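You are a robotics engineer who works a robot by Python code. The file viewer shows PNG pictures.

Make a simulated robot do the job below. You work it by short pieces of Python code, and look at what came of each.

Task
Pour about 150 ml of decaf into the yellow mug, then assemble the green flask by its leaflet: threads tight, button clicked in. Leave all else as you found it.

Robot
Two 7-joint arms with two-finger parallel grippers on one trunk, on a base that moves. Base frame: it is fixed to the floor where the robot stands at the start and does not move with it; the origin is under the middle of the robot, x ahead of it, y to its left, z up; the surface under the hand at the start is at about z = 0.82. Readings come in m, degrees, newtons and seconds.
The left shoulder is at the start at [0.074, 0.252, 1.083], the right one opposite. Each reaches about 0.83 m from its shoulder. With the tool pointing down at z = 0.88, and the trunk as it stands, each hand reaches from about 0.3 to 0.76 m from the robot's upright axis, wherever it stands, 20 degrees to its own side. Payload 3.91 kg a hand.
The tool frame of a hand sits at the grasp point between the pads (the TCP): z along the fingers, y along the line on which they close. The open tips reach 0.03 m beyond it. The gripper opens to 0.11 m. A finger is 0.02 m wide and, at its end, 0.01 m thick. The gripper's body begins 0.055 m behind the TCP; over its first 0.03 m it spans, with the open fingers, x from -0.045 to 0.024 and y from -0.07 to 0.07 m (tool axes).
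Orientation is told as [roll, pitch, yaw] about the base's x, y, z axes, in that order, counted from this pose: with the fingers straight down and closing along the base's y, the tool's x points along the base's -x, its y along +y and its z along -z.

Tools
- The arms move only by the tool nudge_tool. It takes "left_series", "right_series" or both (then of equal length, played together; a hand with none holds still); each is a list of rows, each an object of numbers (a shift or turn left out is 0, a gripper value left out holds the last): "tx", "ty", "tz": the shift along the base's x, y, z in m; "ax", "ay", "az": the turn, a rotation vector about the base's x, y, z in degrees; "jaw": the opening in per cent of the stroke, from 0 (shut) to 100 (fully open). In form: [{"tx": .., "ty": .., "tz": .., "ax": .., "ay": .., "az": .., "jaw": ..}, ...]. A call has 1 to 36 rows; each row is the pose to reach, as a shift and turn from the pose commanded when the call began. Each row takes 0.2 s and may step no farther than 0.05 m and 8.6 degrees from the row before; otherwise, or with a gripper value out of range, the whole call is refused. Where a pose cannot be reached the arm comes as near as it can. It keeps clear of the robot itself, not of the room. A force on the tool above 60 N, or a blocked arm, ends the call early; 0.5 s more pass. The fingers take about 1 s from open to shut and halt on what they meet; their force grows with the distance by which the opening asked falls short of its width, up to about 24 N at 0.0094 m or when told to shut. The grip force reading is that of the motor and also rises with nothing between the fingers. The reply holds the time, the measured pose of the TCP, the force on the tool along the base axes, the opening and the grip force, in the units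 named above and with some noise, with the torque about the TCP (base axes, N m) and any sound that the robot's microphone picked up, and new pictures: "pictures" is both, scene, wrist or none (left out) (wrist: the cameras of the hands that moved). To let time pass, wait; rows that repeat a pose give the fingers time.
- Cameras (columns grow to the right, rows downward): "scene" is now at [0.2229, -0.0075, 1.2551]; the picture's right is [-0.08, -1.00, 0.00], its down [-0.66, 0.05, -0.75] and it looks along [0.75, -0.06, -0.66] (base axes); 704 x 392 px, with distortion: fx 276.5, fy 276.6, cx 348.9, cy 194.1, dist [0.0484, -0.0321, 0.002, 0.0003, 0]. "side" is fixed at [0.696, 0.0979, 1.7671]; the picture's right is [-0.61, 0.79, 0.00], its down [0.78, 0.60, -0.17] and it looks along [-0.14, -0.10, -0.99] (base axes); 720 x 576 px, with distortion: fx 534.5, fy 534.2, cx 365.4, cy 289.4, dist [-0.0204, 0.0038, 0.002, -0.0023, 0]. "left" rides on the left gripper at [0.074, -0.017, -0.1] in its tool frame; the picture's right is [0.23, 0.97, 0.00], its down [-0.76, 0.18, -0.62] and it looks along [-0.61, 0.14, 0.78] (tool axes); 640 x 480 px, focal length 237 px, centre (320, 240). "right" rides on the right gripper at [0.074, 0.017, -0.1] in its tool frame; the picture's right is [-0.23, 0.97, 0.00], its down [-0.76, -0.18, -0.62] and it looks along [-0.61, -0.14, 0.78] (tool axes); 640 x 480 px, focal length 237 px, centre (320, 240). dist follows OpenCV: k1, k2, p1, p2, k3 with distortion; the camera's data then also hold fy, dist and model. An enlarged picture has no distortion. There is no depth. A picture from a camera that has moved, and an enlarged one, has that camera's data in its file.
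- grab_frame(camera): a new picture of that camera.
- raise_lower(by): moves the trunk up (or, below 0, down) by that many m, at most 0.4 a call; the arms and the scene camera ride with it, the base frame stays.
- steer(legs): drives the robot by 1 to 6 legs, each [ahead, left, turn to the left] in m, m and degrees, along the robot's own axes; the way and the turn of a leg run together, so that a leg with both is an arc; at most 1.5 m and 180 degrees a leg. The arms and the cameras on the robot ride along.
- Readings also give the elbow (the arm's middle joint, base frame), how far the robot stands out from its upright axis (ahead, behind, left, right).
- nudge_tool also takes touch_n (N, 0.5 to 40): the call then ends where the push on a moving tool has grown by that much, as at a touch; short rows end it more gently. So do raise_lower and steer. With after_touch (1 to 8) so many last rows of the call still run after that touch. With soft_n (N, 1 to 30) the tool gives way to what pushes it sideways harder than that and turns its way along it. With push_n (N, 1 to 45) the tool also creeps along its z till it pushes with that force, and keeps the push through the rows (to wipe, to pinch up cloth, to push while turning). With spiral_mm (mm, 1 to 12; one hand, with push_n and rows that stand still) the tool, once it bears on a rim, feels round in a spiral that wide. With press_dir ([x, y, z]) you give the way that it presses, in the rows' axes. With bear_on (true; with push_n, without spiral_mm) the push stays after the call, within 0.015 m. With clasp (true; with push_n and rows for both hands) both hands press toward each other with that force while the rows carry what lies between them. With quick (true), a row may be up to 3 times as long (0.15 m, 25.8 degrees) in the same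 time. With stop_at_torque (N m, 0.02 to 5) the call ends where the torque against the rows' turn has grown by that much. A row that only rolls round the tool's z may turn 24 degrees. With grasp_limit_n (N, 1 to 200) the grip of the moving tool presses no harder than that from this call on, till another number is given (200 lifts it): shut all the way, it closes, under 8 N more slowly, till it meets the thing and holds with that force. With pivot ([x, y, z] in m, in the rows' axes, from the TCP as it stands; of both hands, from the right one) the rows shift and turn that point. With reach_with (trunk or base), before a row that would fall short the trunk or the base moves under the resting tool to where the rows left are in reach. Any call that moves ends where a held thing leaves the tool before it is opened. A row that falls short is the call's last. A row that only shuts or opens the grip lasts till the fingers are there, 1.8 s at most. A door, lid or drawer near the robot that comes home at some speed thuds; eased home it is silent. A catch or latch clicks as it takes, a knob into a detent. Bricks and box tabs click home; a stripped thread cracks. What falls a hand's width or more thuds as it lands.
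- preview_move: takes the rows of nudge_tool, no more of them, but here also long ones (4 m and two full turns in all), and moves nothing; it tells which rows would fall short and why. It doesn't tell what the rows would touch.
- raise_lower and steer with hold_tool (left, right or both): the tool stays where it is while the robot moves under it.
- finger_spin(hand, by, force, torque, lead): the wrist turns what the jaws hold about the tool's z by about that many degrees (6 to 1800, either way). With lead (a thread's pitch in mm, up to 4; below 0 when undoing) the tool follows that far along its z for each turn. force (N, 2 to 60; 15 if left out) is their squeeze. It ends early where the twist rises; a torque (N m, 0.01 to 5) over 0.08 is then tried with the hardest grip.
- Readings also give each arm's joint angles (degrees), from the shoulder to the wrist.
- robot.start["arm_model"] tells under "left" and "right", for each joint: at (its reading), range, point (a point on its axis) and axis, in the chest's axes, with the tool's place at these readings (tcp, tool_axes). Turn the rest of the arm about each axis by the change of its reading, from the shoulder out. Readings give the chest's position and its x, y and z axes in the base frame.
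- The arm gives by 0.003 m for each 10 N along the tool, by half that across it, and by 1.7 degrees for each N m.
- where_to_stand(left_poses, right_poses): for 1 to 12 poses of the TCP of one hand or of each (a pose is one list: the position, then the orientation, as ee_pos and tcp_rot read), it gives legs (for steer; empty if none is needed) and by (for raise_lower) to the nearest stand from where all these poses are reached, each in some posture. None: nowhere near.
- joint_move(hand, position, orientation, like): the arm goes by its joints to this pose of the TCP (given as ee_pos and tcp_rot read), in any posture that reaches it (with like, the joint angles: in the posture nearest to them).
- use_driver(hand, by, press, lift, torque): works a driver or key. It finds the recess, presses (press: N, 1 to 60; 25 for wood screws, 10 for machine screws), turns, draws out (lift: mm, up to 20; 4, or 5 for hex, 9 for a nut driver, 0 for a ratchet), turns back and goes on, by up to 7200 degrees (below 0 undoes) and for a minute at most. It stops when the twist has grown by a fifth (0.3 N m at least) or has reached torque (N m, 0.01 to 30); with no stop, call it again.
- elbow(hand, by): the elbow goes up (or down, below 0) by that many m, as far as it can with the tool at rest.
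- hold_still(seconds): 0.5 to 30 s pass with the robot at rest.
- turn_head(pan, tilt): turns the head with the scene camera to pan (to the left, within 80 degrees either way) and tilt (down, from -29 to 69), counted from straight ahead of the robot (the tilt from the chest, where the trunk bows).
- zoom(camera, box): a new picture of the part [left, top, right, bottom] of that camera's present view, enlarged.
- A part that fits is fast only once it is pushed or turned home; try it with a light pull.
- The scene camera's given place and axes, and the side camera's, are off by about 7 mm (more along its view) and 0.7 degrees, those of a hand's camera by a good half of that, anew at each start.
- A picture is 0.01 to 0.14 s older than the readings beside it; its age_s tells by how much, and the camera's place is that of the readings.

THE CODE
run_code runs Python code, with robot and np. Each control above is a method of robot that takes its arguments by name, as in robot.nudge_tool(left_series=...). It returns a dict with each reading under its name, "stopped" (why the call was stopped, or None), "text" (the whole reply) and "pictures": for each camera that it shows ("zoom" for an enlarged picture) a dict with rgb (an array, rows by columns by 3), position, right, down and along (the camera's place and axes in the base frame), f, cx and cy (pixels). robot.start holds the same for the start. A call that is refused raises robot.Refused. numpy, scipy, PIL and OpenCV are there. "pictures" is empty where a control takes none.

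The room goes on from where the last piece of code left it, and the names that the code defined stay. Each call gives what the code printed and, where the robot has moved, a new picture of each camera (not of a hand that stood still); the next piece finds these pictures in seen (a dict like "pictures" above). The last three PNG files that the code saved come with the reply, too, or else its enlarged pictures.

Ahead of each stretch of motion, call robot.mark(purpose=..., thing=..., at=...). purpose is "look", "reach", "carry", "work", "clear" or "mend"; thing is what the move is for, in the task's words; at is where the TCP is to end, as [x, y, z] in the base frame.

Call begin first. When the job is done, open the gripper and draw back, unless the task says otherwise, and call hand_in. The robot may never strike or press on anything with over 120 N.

Request:
begin()

```text
The code runs in /workdir/runs/start0.
t: 0.0
left_ee_pos: [0.3988, 0.1657, 1.0563]
left_tcp_rot: [-0.1, 0.0, 0.1]
left_contact_force: [-1.4, 0.0, -0.1]
left_moment: [-0.04, -0.02, 0.01]
left_gripper_width: 0.1103
left_finger_force: 0.0
left_joint angles: [124.2, 38.7, -62.4, 119.7, 108.0, -113.9, 85.5]
left_elbow: [0.3516, 0.4401, 1.1116]
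right_ee_pos: [0.3896, -0.1885, 1.1012]
right_tcp_rot: [-0.1, 0.0, 0.1]
right_contact_force: [0.0, -0.4, -0.4]
right_moment: [0.03, -0.01, 0.01]
right_gripper_width: 0.11
right_finger_force: 0.1
right_joint angles: [132.6, 42.2, -63.5, 117.6, -64.4, 115.2, -96.8]
right_elbow: [0.331, -0.4563, 1.1492]
trunk travel left (down, up): [-0.347, 0.168]
robot x, y, heading: [0.0038, 0.0012, 0.1]
stands out: [0.45, 0.307, 0.514, 0.53]
chest position: [0.0559, -0.0006, 1.0935]
chest axes: [[0.8576, 0.0, -0.5143], [0.0, 1.0, 0.0], [0.5143, 0.0, 0.8576]]
head pan, tilt: [-4.8, 41.1]
at 0 s; pictures: scene, right, left, side
```

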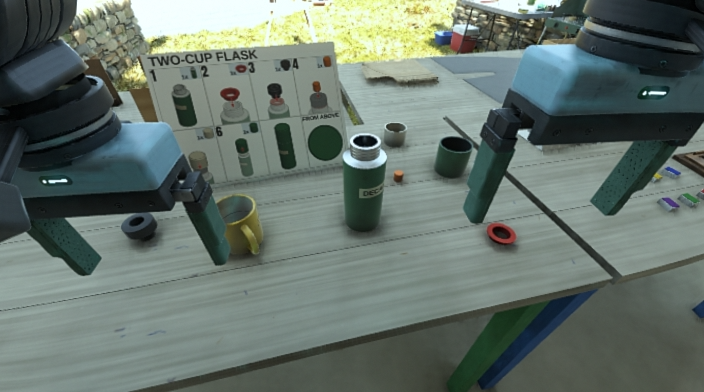

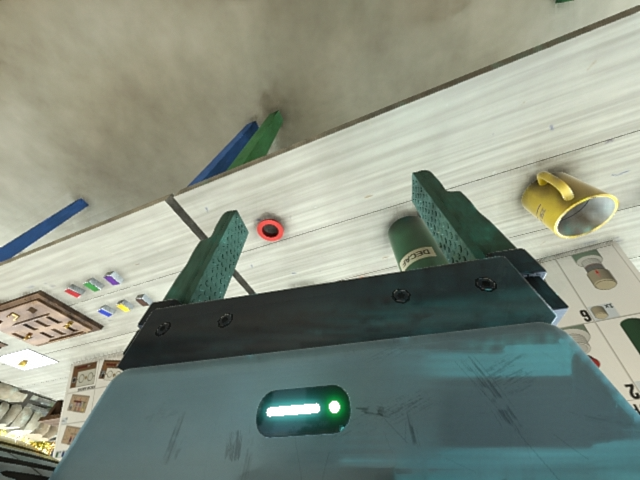

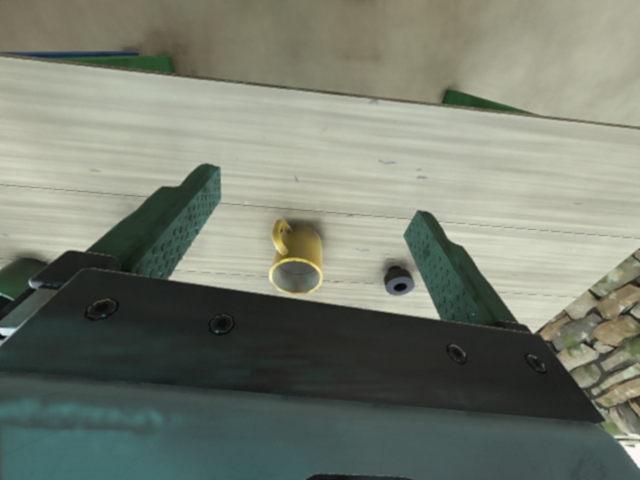

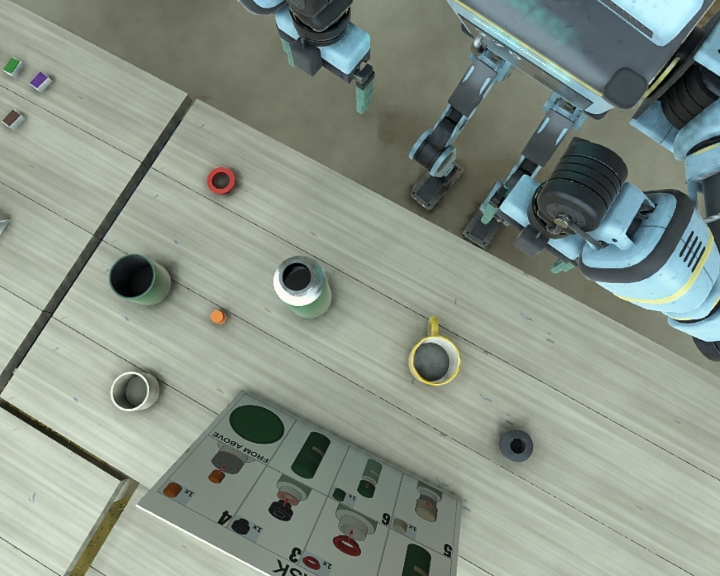

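```python
from PIL import Image
import cv2
def save(p,name):
    Image.fromarray(p['rgb'] if isinstance(p,dict) else p).save(name)
r=robot.zoom(camera='scene',box=[130,35,360,195]); p=r['pictures']['zoom']; save(p,'a.png'); print(p['rgb'].shape, r['text'])
r=robot.zoom(camera='side',box=[130,370,480,576]); p=r['pictures']['zoom']; save(p['rgb'][::-1,::-1].copy(),'b.png')
print({k:v for k,v in p.items() if k!='rgb'})
print(robot.start.keys())
print(robot.start['arm_model'])
```

```text
(390, 704, 3) 2.46 times; it has an f, cx and cy of its own
{'position': array([0.696 , 0.0979, 1.7671]), 'right': array([-0.6079,  0.794 ,  0.    ]), 'down': array([ 0.7823,  0.599 , -0.1712]), 'along': array([-0.1359, -0.1041, -0.9852]), 'f': 1094.9, 'cx': 483.1, 'cy': -33.0, 'age_s': 0.041}
dict_keys(['stopped', 'text', 't', 'left_ee_pos', 'left_tcp_rot', 'left_contact_force', 'left_moment', 'left_gripper_width', 'left_finger_force', 'left_joint angles', 'left_elbow', 'right_ee_pos', 'right_tcp_rot', 'right_contact_force', 'right_moment', 'right_gripper_width', 'right_finger_force', 'right_joint angles', 'right_elbow', 'trunk travel left (down, up)', 'robot x, y, heading', 'stands out', 'chest position', 'chest axes', 'head pan, tilt', 'pictures', 'arm_model'])
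{'left': {'at': [124.15, 38.68, -62.45, 119.73, 108.0, -113.93, 85.52], 'range': [[-66.0, 170.0], [-23.0, 147.0], [-147.0, 147.0], [2.0, 144.0], [-164.0, 164.0], [-115.0, 115.0], [-172.0, 172.0]], 'point': [[0.02, 0.182, 0.0], [0.02, 0.252, 0.0], [0.0845, 0.3144, 0.0438], [0.241, 0.4392, 0.1667], [0.2462, 0.3556, 0.2263], [0.2154, 0.1653, 0.3067], [0.2436, 0.1653, 0.2596]], 'axis': [[0.0, -1.0, 0.0], [-0.5614, 0.0, 0.8275], [-0.646, -0.6249, -0.4383], [0.737, -0.3611, -0.5714], [0.1478, 0.911, -0.3851], [-0.8551, -0.078, -0.5126], [-0.5142, 0.0008, 0.8577]], 'slides': [False, False, False, False, False, False, False], 'tcp': [0.3131, 0.1652, 0.1438], 'tool_axes': [[-0.8577, 0.0001, -0.5142], [0.0005, 1.0, -0.0006], [0.5142, -0.0008, -0.8577]]}, 'right': {'at': [132.65, 42.24, -63.54, 117.59, -64.37, 115.16, -96.76], 'range': [[-66.0, 170.0], [-23.0, 147.0], [-147.0, 147.0], [2.0, 144.0], [-164.0, 164.0], [-115.0, 115.0], [-172.0, 172.0]], 'point': [[0.02, -0.182, 0.0], [0.02, -0.252, 0.0], [0.0744, -0.3191, 0.0501], [0.2054, -0.4558, 0.189], [0.2094, -0.3762, 0.2538], [0.1827, -0.1884, 0.3414], [0.211, -0.1884, 0.2942]], 'axis': [[0.0, -1.0, 0.0], [0.6775, 0.0, -0.7355], [0.5445, -0.6722, 0.5016], [-0.8268, -0.3298, 0.4556], [-0.1274, 0.8988, 0.4195], [-0.8515, 0.1177, -0.5109], [0.5145, 0.0, -0.8575]], 'slides': [False, False, False, False, False, False, False], 'tcp': [0.2805, -0.1884, 0.1785], 'tool_axes': [[-0.8575, 0.0, -0.5145], [0.0, 1.0, 0.0], [0.5145, 0.0, -0.8575]]}}
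at 0 s; pictures: a.png, b.png
```

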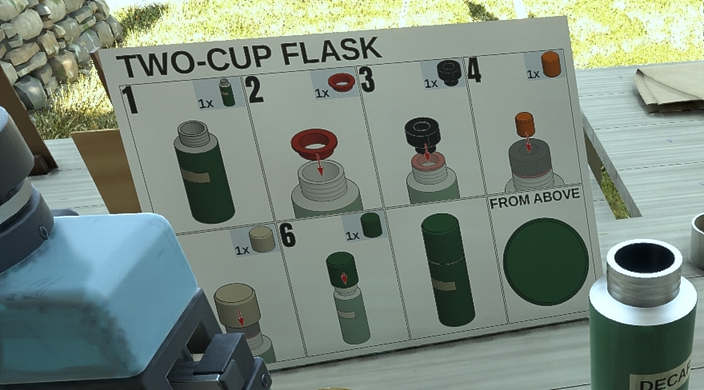

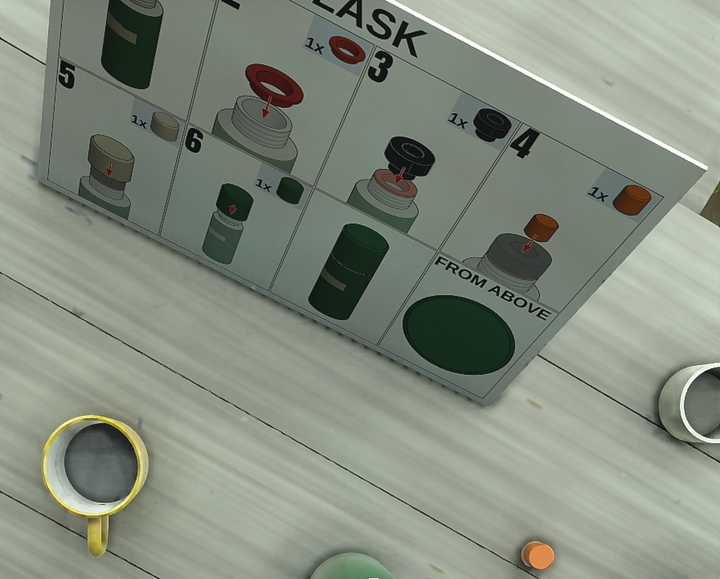

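```python
def Z(cam,box):
    r=robot.zoom(camera=cam,box=box); return r['pictures']['zoom']
a=Z('scene',[195,58,270,125])['rgb']; b=Z('scene',[262,52,337,119])['rgb']
save(np.vstack([a,b]),'a.png')
a=Z('scene',[180,115,260,185])['rgb']; b=Z('scene',[255,110,345,180])['rgb']
save(np.vstack([a,b]),'b.png')
a=Z('side',[310,440,470,570])['rgb'][::-1,::-1]; b=Z('side',[150,425,310,555])['rgb'][::-1,::-1]
save(np.hstack([a,b]),'c.png')
```

```text
at 0 s; pictures: a.png, b.png, c.png
```

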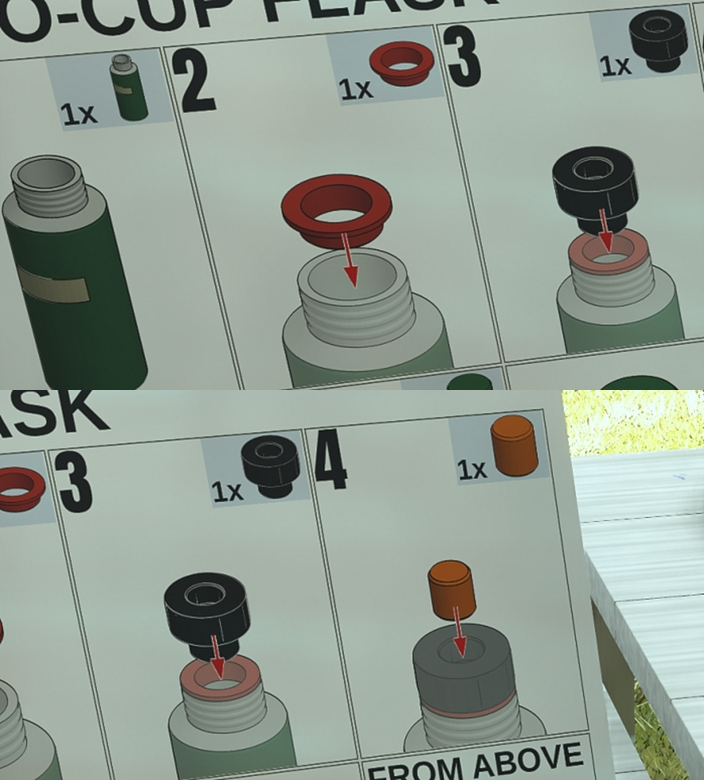

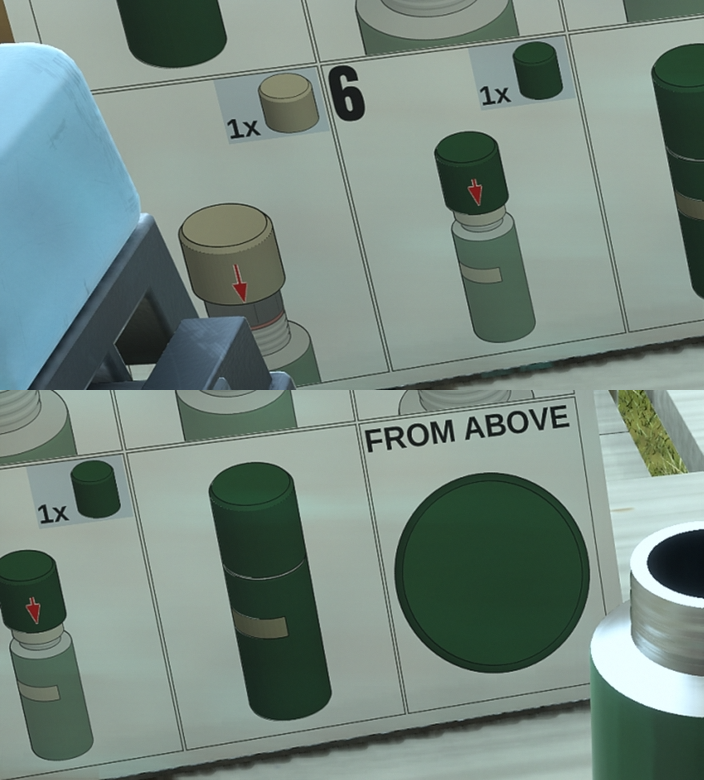

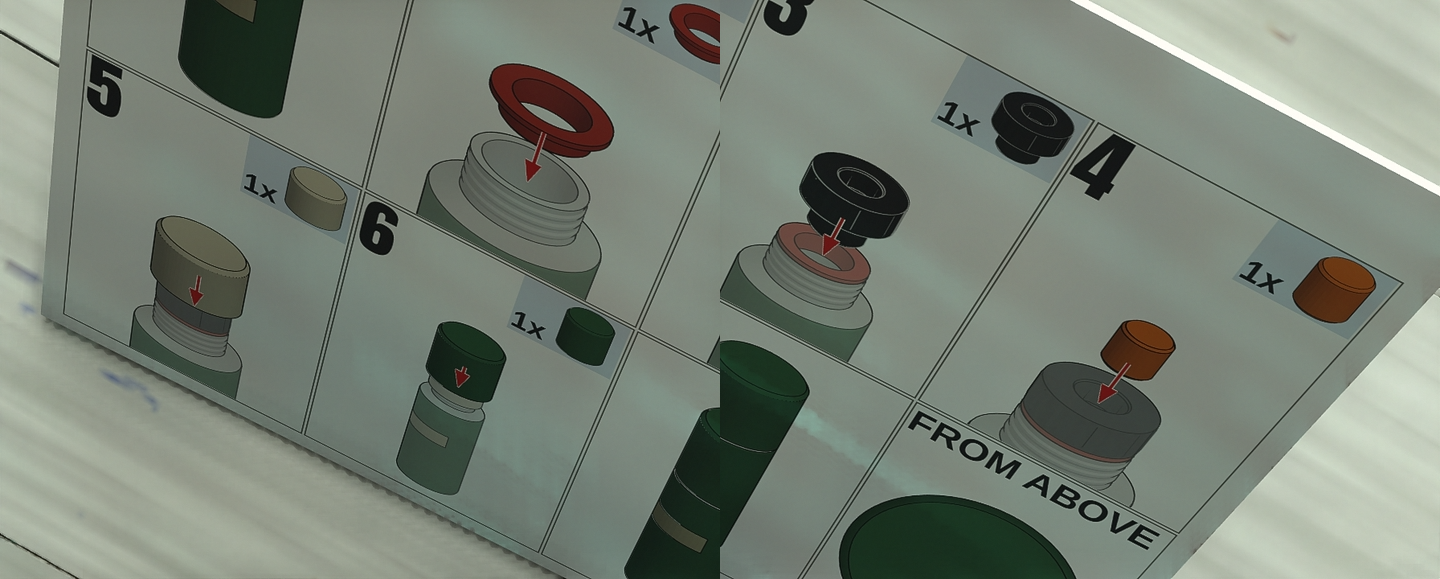

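```python
def Zc(cam,c,w=None):
    if cam=='scene': w=w or 117; h=w*392/704
    elif cam=='side': w=w or 120; h=w*576/720
    else: w=w or 106; h=w*.75
    return Z(cam,[c[0]-w/2,c[1]-h/2,c[0]+w/2,c[1]+h/2])
P={}
P['s_flask']=Zc('scene',(365,182),190)
P['s_ring']=Zc('scene',(501,234))
P['s_stop']=Zc('scene',(140,226))
P['s_cups']=Zc('scene',(420,152),125)
P['s_mug']=Zc('scene',(240,225),125)
P['t_flask']=Zc('side',(302,287))
P['t_ring']=Zc('side',(221,181))
P['t_stop']=Zc('side',(516,444))
P['t_out']=Zc('side',(170,290),130)
P['t_in']=Zc('side',(135,390))
P['t_mug']=Zc('side',(434,355))
save(np.vstack([np.hstack([P['s_flask']['rgb'][:388],P['s_cups']['rgb'][:388]]),np.hstack([P['s_ring']['rgb'][:388],P['s_stop']['rgb'][:388]])]),'a.png')
save(np.vstack([np.hstack([P['t_flask']['rgb'][:570],P['t_out']['rgb'][:570]]),np.hstack([P['t_ring']['rgb'][:570],P['t_stop']['rgb'][:570]])]),'b.png')
save(np.hstack([P['t_in']['rgb'][:570],P['t_mug']['rgb'][:570]]),'c.png')
for k,v in P.items(): print(k,v['rgb'].shape,v['f'],v['cx'],v['cy'])
```

```text
s_flask (390, 704, 3) 1021.9 293.3 239.9
s_ring (390, 704, 3) 1664.8 -550.5 -41.5
s_stop (390, 704, 3) 1672.8 1596.8 6.7
s_cups (390, 704, 3) 1554.0 -44.0 431.3
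s_mug (390, 704, 3) 1556.3 958.3 22.5
t_flask (579, 720, 3) 3207.6 740.3 303.9
t_ring (579, 720, 3) 3193.2 1224.1 940.1
t_stop (579, 720, 3) 3168.2 -538.3 -630.6
t_out (579, 720, 3) 2946.9 1438.1 287.1
t_in (579, 720, 3) 3190.0 1736.3 -311.6
t_mug (579, 720, 3) 3196.6 -51.7 -103.8
at 0 s; pictures: a.png, b.png, c.png
```

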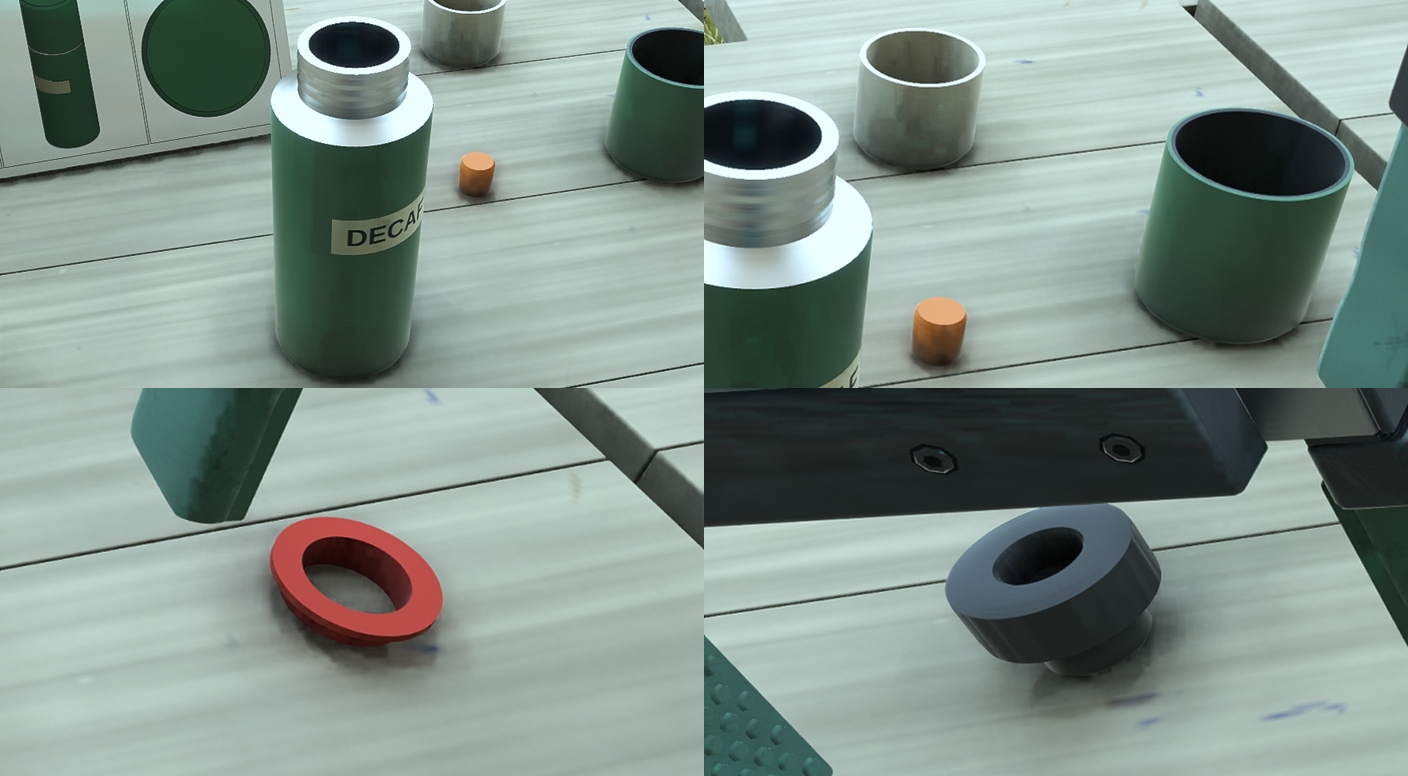

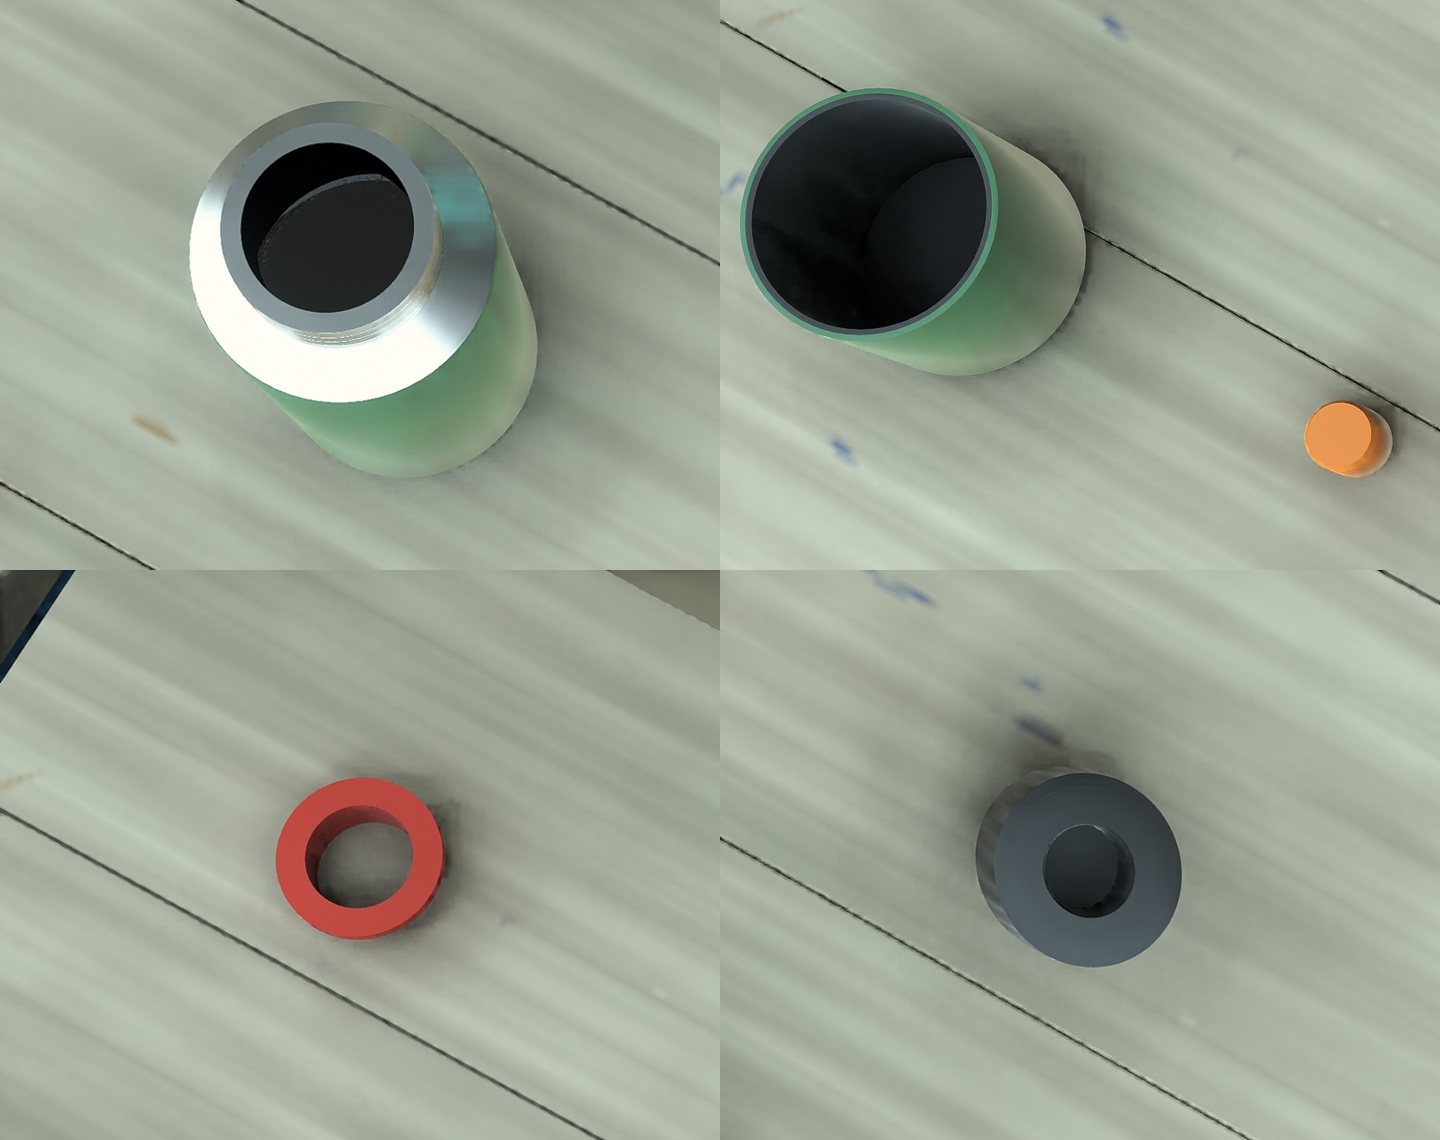

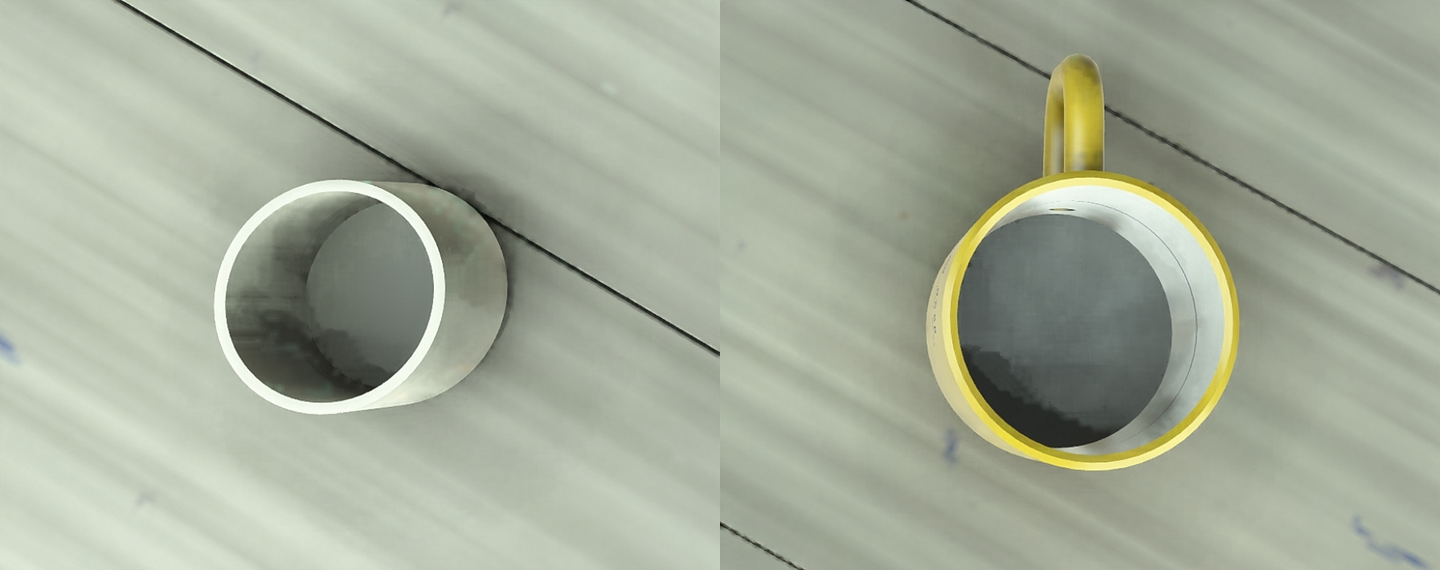

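```python
P['l_mug']=Zc('left',(297,257),120)
P['r_mug']=Zc('right',(568,204),120)
P['l_stop']=Zc('left',(399,280),106)
P['r_ring']=Zc('right',(270,229),106)
P['r_flask']=Zc('right',(415,245),106)
save(P['s_mug'],'a.png')
save(np.hstack([P['l_mug']['rgb'],P['r_mug']['rgb']]),'b.png')
save(np.hstack([P['l_stop']['rgb'],P['r_ring']['rgb'],P['r_flask']['rgb']]),'c.png')
for k,v in P.items(): print(k,{a:b for a,b in v.items() if a!='rgb'})
```

```text
s_flask {'position': array([ 0.2229, -0.0075,  1.2551]), 'right': array([-0.0835, -0.9965,  0.    ]), 'down': array([-0.6555,  0.0549, -0.7532]), 'along': array([ 0.7506, -0.0629, -0.6578]), 'f': 1021.9, 'cx': 293.3, 'cy': 239.9, 'age_s': 0.015}
s_ring {'position': array([ 0.2229, -0.0075,  1.2551]), 'right': array([-0.0835, -0.9965,  0.    ]), 'down': array([-0.6555,  0.0549, -0.7532]), 'along': array([ 0.7506, -0.0629, -0.6578]), 'f': 1664.8, 'cx': -550.5, 'cy': -41.5, 'age_s': 0.015}
s_stop {'position': array([ 0.2229, -0.0075,  1.2551]), 'right': array([-0.0835, -0.9965,  0.    ]), 'down': array([-0.6555,  0.0549, -0.7532]), 'along': array([ 0.7506, -0.0629, -0.6578]), 'f': 1672.8, 'cx': 1596.8, 'cy': 6.7, 'age_s': 0.015}
s_cups {'position': array([ 0.2229, -0.0075,  1.2551]), 'right': array([-0.0835, -0.9965,  0.    ]), 'down': array([-0.6555,  0.0549, -0.7532]), 'along': array([ 0.7506, -0.0629, -0.6578]), 'f': 1554.0, 'cx': -44.0, 'cy': 431.3, 'age_s': 0.015}
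s_mug {'position': array([ 0.2229, -0.0075,  1.2551]), 'right': array([-0.0835, -0.9965,  0.    ]), 'down': array([-0.6555,  0.0549, -0.7532]), 'along': array([ 0.7506, -0.0629, -0.6578]), 'f': 1556.3, 'cx': 958.3, 'cy': 22.5, 'age_s': 0.015}
t_flask {'position': array([0.696 , 0.0979, 1.7671]), 'right': array([-0.6079,  0.794 ,  0.    ]), 'down': array([ 0.7823,  0.599 , -0.1712]), 'along': array([-0.1359, -0.1041, -0.9852]), 'f': 3207.6, 'cx': 740.3, 'cy': 303.9, 'age_s': 0.041}
t_ring {'position': array([0.696 , 0.0979, 1.7671]), 'right': array([-0.6079,  0.794 ,  0.    ]), 'down': array([ 0.7823,  0.599 , -0.1712]), 'along': array([-0.1359, -0.1041, -0.9852]), 'f': 3193.2, 'cx': 1224.1, 'cy': 940.1, 'age_s': 0.041}
t_stop {'position': array([0.696 , 0.0979, 1.7671]), 'right': array([-0.6079,  0.794 ,  0.    ]), 'down': array([ 0.7823,  0.599 , -0.1712]), 'along': array([-0.1359, -0.1041, -0.9852]), 'f': 3168.2, 'cx': -538.3, 'cy': -630.6, 'age_s': 0.041}
t_out {'position': array([0.696 , 0.0979, 1.7671]), 'right': array([-0.6079,  0.794 ,  0.    ]), 'down': array([ 0.7823,  0.599 , -0.1712]), 'along': array([-0.1359, -0.1041, -0.9852]), 'f': 2946.9, 'cx': 1438.1, 'cy': 287.1, 'age_s': 0.041}
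t_in {'position': array([0.696 , 0.0979, 1.7671]), 'right': array([-0.6079,  0.794 ,  0.    ]), 'down': array([ 0.7823,  0.599 , -0.1712]), 'along': array([-0.1359, -0.1041, -0.9852]), 'f': 3190.0, 'cx': 1736.3, 'cy': -311.6, 'age_s': 0.041}
t_mug {'position': array([0.696 , 0.0979, 1.7671]), 'right': array([-0.6079,  0.794 ,  0.    ]), 'down': array([ 0.7823,  0.599 , -0.1712]), 'along': array([-0.1359, -0.1041, -0.9852]), 'f': 3196.6, 'cx': -51.7, 'cy': -103.8, 'age_s': 0.041}
l_mug {'position': array([0.3251, 0.1482, 1.155 ]), 'right': array([-2.256e-01,  9.742e-01, -3.000e-04]), 'down': array([0.7627, 0.1769, 0.6221]), 'along': array([ 0.6061,  0.1401, -0.7829]), 'f': 1262.9, 'cx': 442.7, 'cy': 149.3, 'age_s': 0.043}
r_mug {'position': array([ 0.3151, -0.1717,  1.2029]), 'right': array([ 2.275e-01,  9.737e-01, -1.000e-04]), 'down': array([ 0.7617, -0.1779,  0.623 ]), 'along': array([ 0.6067, -0.1418, -0.7822]), 'f': 1262.9, 'cx': -1002.7, 'cy': 432.0, 'age_s': 0.032}
l_stop {'position': array([0.3251, 0.1482, 1.155 ]), 'right': array([-2.256e-01,  9.742e-01, -3.000e-04]), 'down': array([0.7627, 0.1769, 0.6221]), 'along': array([ 0.6061,  0.1401, -0.7829]), 'f': 1427.9, 'cx': -156.4, 'cy': -1.2, 'age_s': 0.043}
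r_ring {'position': array([ 0.3151, -0.1717,  1.2029]), 'right': array([ 2.275e-01,  9.737e-01, -1.000e-04]), 'down': array([ 0.7617, -0.1779,  0.623 ]), 'along': array([ 0.6067, -0.1418, -0.7822]), 'f': 1427.9, 'cx': 621.5, 'cy': 306.3, 'age_s': 0.032}
r_flask {'position': array([ 0.3151, -0.1717,  1.2029]), 'right': array([ 2.275e-01,  9.737e-01, -1.000e-04]), 'down': array([ 0.7617, -0.1779,  0.623 ]), 'along': array([ 0.6067, -0.1418, -0.7822]), 'f': 1427.9, 'cx': -252.9, 'cy': 209.8, 'age_s': 0.032}
at 0 s; pictures: a.png, b.png, c.png
```

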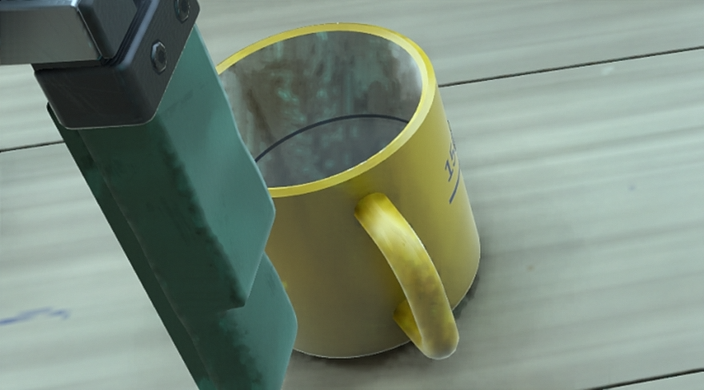

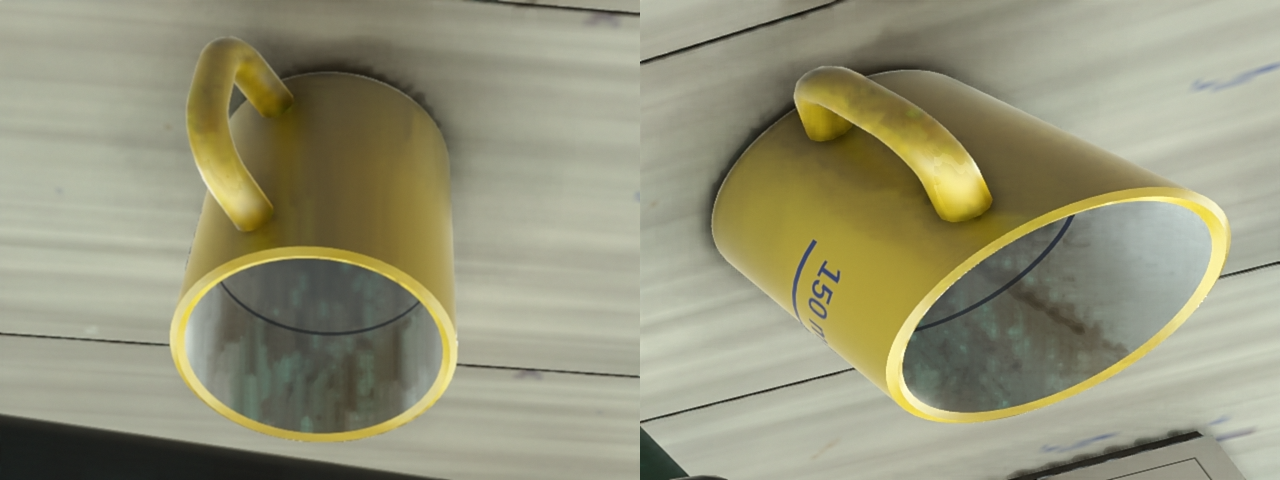

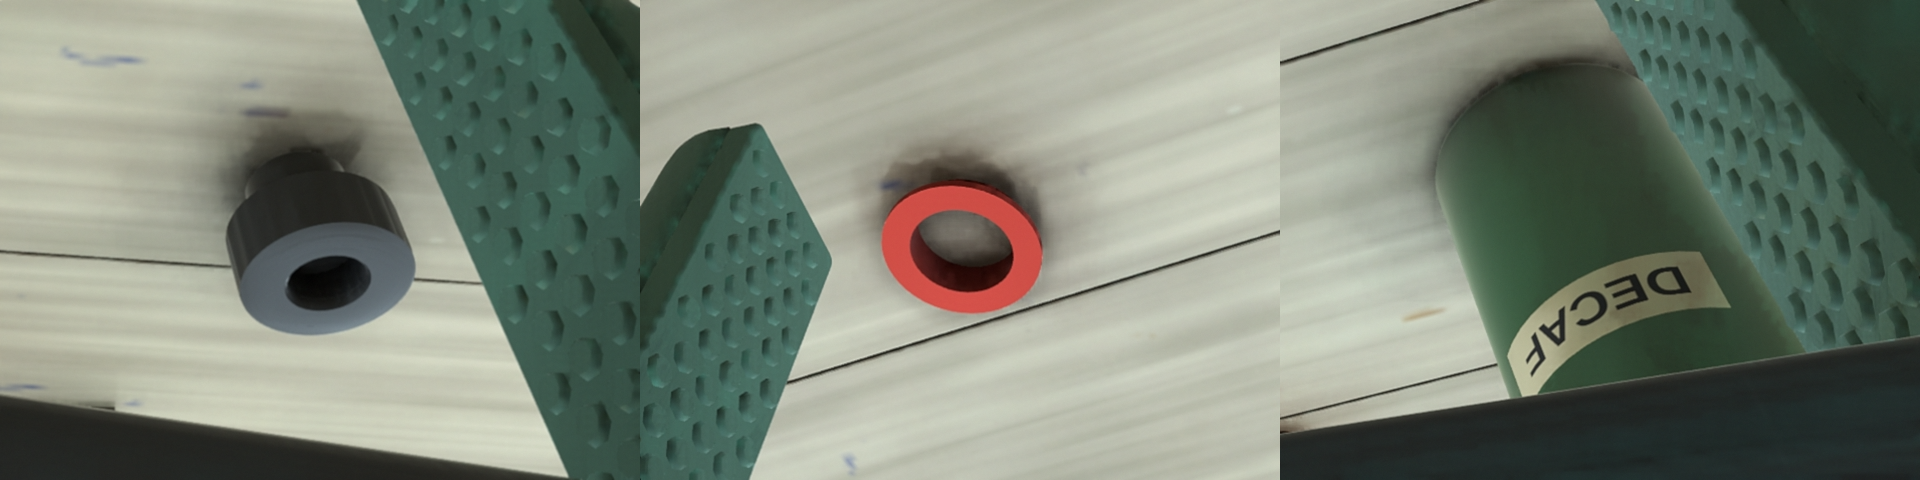

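```python
from scipy.spatial.transform import Rotation as Rot
from scipy.optimize import least_squares
from scipy.ndimage import map_coordinates, gaussian_filter
def ray(p,u,v):
    d=np.array(p['along'])+np.array(p['right'])*(u-p['cx'])/p['f']+np.array(p['down'])*(v-p['cy'])/p['f']
    return np.array(p['position']),d/np.linalg.norm(d)
def proj(p,X):
    X=np.atleast_2d(X)-np.array(p['position'])
    z=X@np.array(p['along'])
    return np.stack([p['cx']+p['f']*(X@np.array(p['right']))/z,p['cy']+p['f']*(X@np.array(p['down']))/z],-1)
def tri(obs):
    A=np.zeros((3,3));b=np.zeros(3);rs=[]
    for p,u,v in obs:
        o,d=ray(p,u,v);M=np.eye(3)-np.outer(d,d);A+=M;b+=M@o;rs.append((o,M))
    X=np.linalg.solve(A,b)
    return X,[round(float(np.linalg.norm(M@(X-o))),4) for o,M in rs]
def onz(p,u,v,z):
    o,d=ray(p,u,v);return o+d*(z-o[2])/d[2]
np.set_printoptions(precision=4,suppress=True,linewidth=150)
O={'neck':[('s_flask',353,45),('t_flask',327,228)],
'ring':[('s_ring',357,189),('t_ring',359,288),('r_ring',322,250)],
'stop':[('s_stop',335,168),('t_stop',368,300),('l_stop',328,282)],
'btn':[('s_cups',237,311),('t_out',619,435)],
'out':[('s_cups',556,151),('t_out',149,214)],
'in':[('s_cups',218,56),('t_in',330,297)],
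'mug':[('t_mug',370,320),('l_mug',314,350),('r_mug',428,308)]}
for k,v in O.items(): print(k,*tri([(P[a],u,w) for a,u,w in v]))
print('blue',*tri([(P['s_stop'],1135-704,699-388),(P['t_stop'],1038-720,729-570),(P['l_stop'],266,112)]))
print('blue2',*tri([(P['s_stop'],1150-704,722-388),(P['t_stop'],1031-720,685-570),(P['l_stop'],251,85)]))
print('tan',*tri([(P['t_flask'],156,430),(P['r_flask'],1422-1280,315)]))
```

```text
neck [ 0.6374 -0.0711  1.0106] [0.001, 0.001]
ring [ 0.5648 -0.3364  0.8282] [0.005, 0.0026, 0.007]
stop [0.6241 0.3637 0.8651] [0.0005, 0.0056, 0.0059]
btn [ 0.7632 -0.1768  0.843 ] [0.0006, 0.0006]
out [ 0.7935 -0.3173  0.8986] [0.0022, 0.0022]
in [ 0.9435 -0.2027  0.8715] [0.0015, 0.0015]
mug [0.5971 0.1711 0.9055] [0.0055, 0.0024, 0.0042]
blue [0.5974 0.3419 0.8231] [0.0007, 0.0055, 0.0061]
blue2 [0.5883 0.3334 0.8222] [0.0003, 0.0056, 0.0059]
tan [ 0.7    -0.1147  0.8145] [0.0038, 0.0038]
at 0 s; pictures: none, as the robot has not moved
```

```python
def tile(ims,cols,name,scale=1):
    ims=[i['rgb'] if isinstance(i,dict) else i for i in ims]
    h=max(i.shape[0] for i in ims);w=max(i.shape[1] for i in ims)
    H=int(np.ceil(h/100)*100);W=int(np.ceil(w/100)*100)
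    rows=int(np.ceil(len(ims)/cols));c=np.zeros((H*rows,W*cols,3),np.uint8)
    for k,i in enumerate(ims): c[(k//cols)*H:(k//cols)*H+i.shape[0],(k%cols)*W:(k%cols)*W+i.shape[1]]=i
    if scale!=1: c=cv2.resize(c,None,fx=scale,fy=scale,interpolation=cv2.INTER_AREA)
    save(c,name); print(name,'cell',W,H)
P['s_LL']=Zc('scene',(75,250));P['s_LR']=Zc('scene',(215,245));P['s_RL']=Zc('scene',(480,200));P['s_RR']=Zc('scene',(618,195))
P['t_RR']=Zc('side',(292,55));P['t_RL']=Zc('side',(364,95));P['t_LR']=Zc('side',(490,210));P['t_LL']=Zc('side',(562,262))
P['l_1']=Zc('left',(200,185));P['l_2']=Zc('left',(425,230));P['r_1']=Zc('right',(228,230));P['r_2']=Zc('right',(430,190))
tile([P[k] for k in ['s_LL','s_LR','s_RL','s_RR']],2,'a.png')
tile([P[k] for k in ['t_RR','t_RL','t_LR','t_LL']],2,'b.png')
tile([P[k] for k in ['l_1','l_2','r_1','r_2']],2,'c.png')
```

```text
a.png cell 800 400
b.png cell 800 600
c.png cell 700 500
at 0 s; pictures: a.png, b.png, c.png
```

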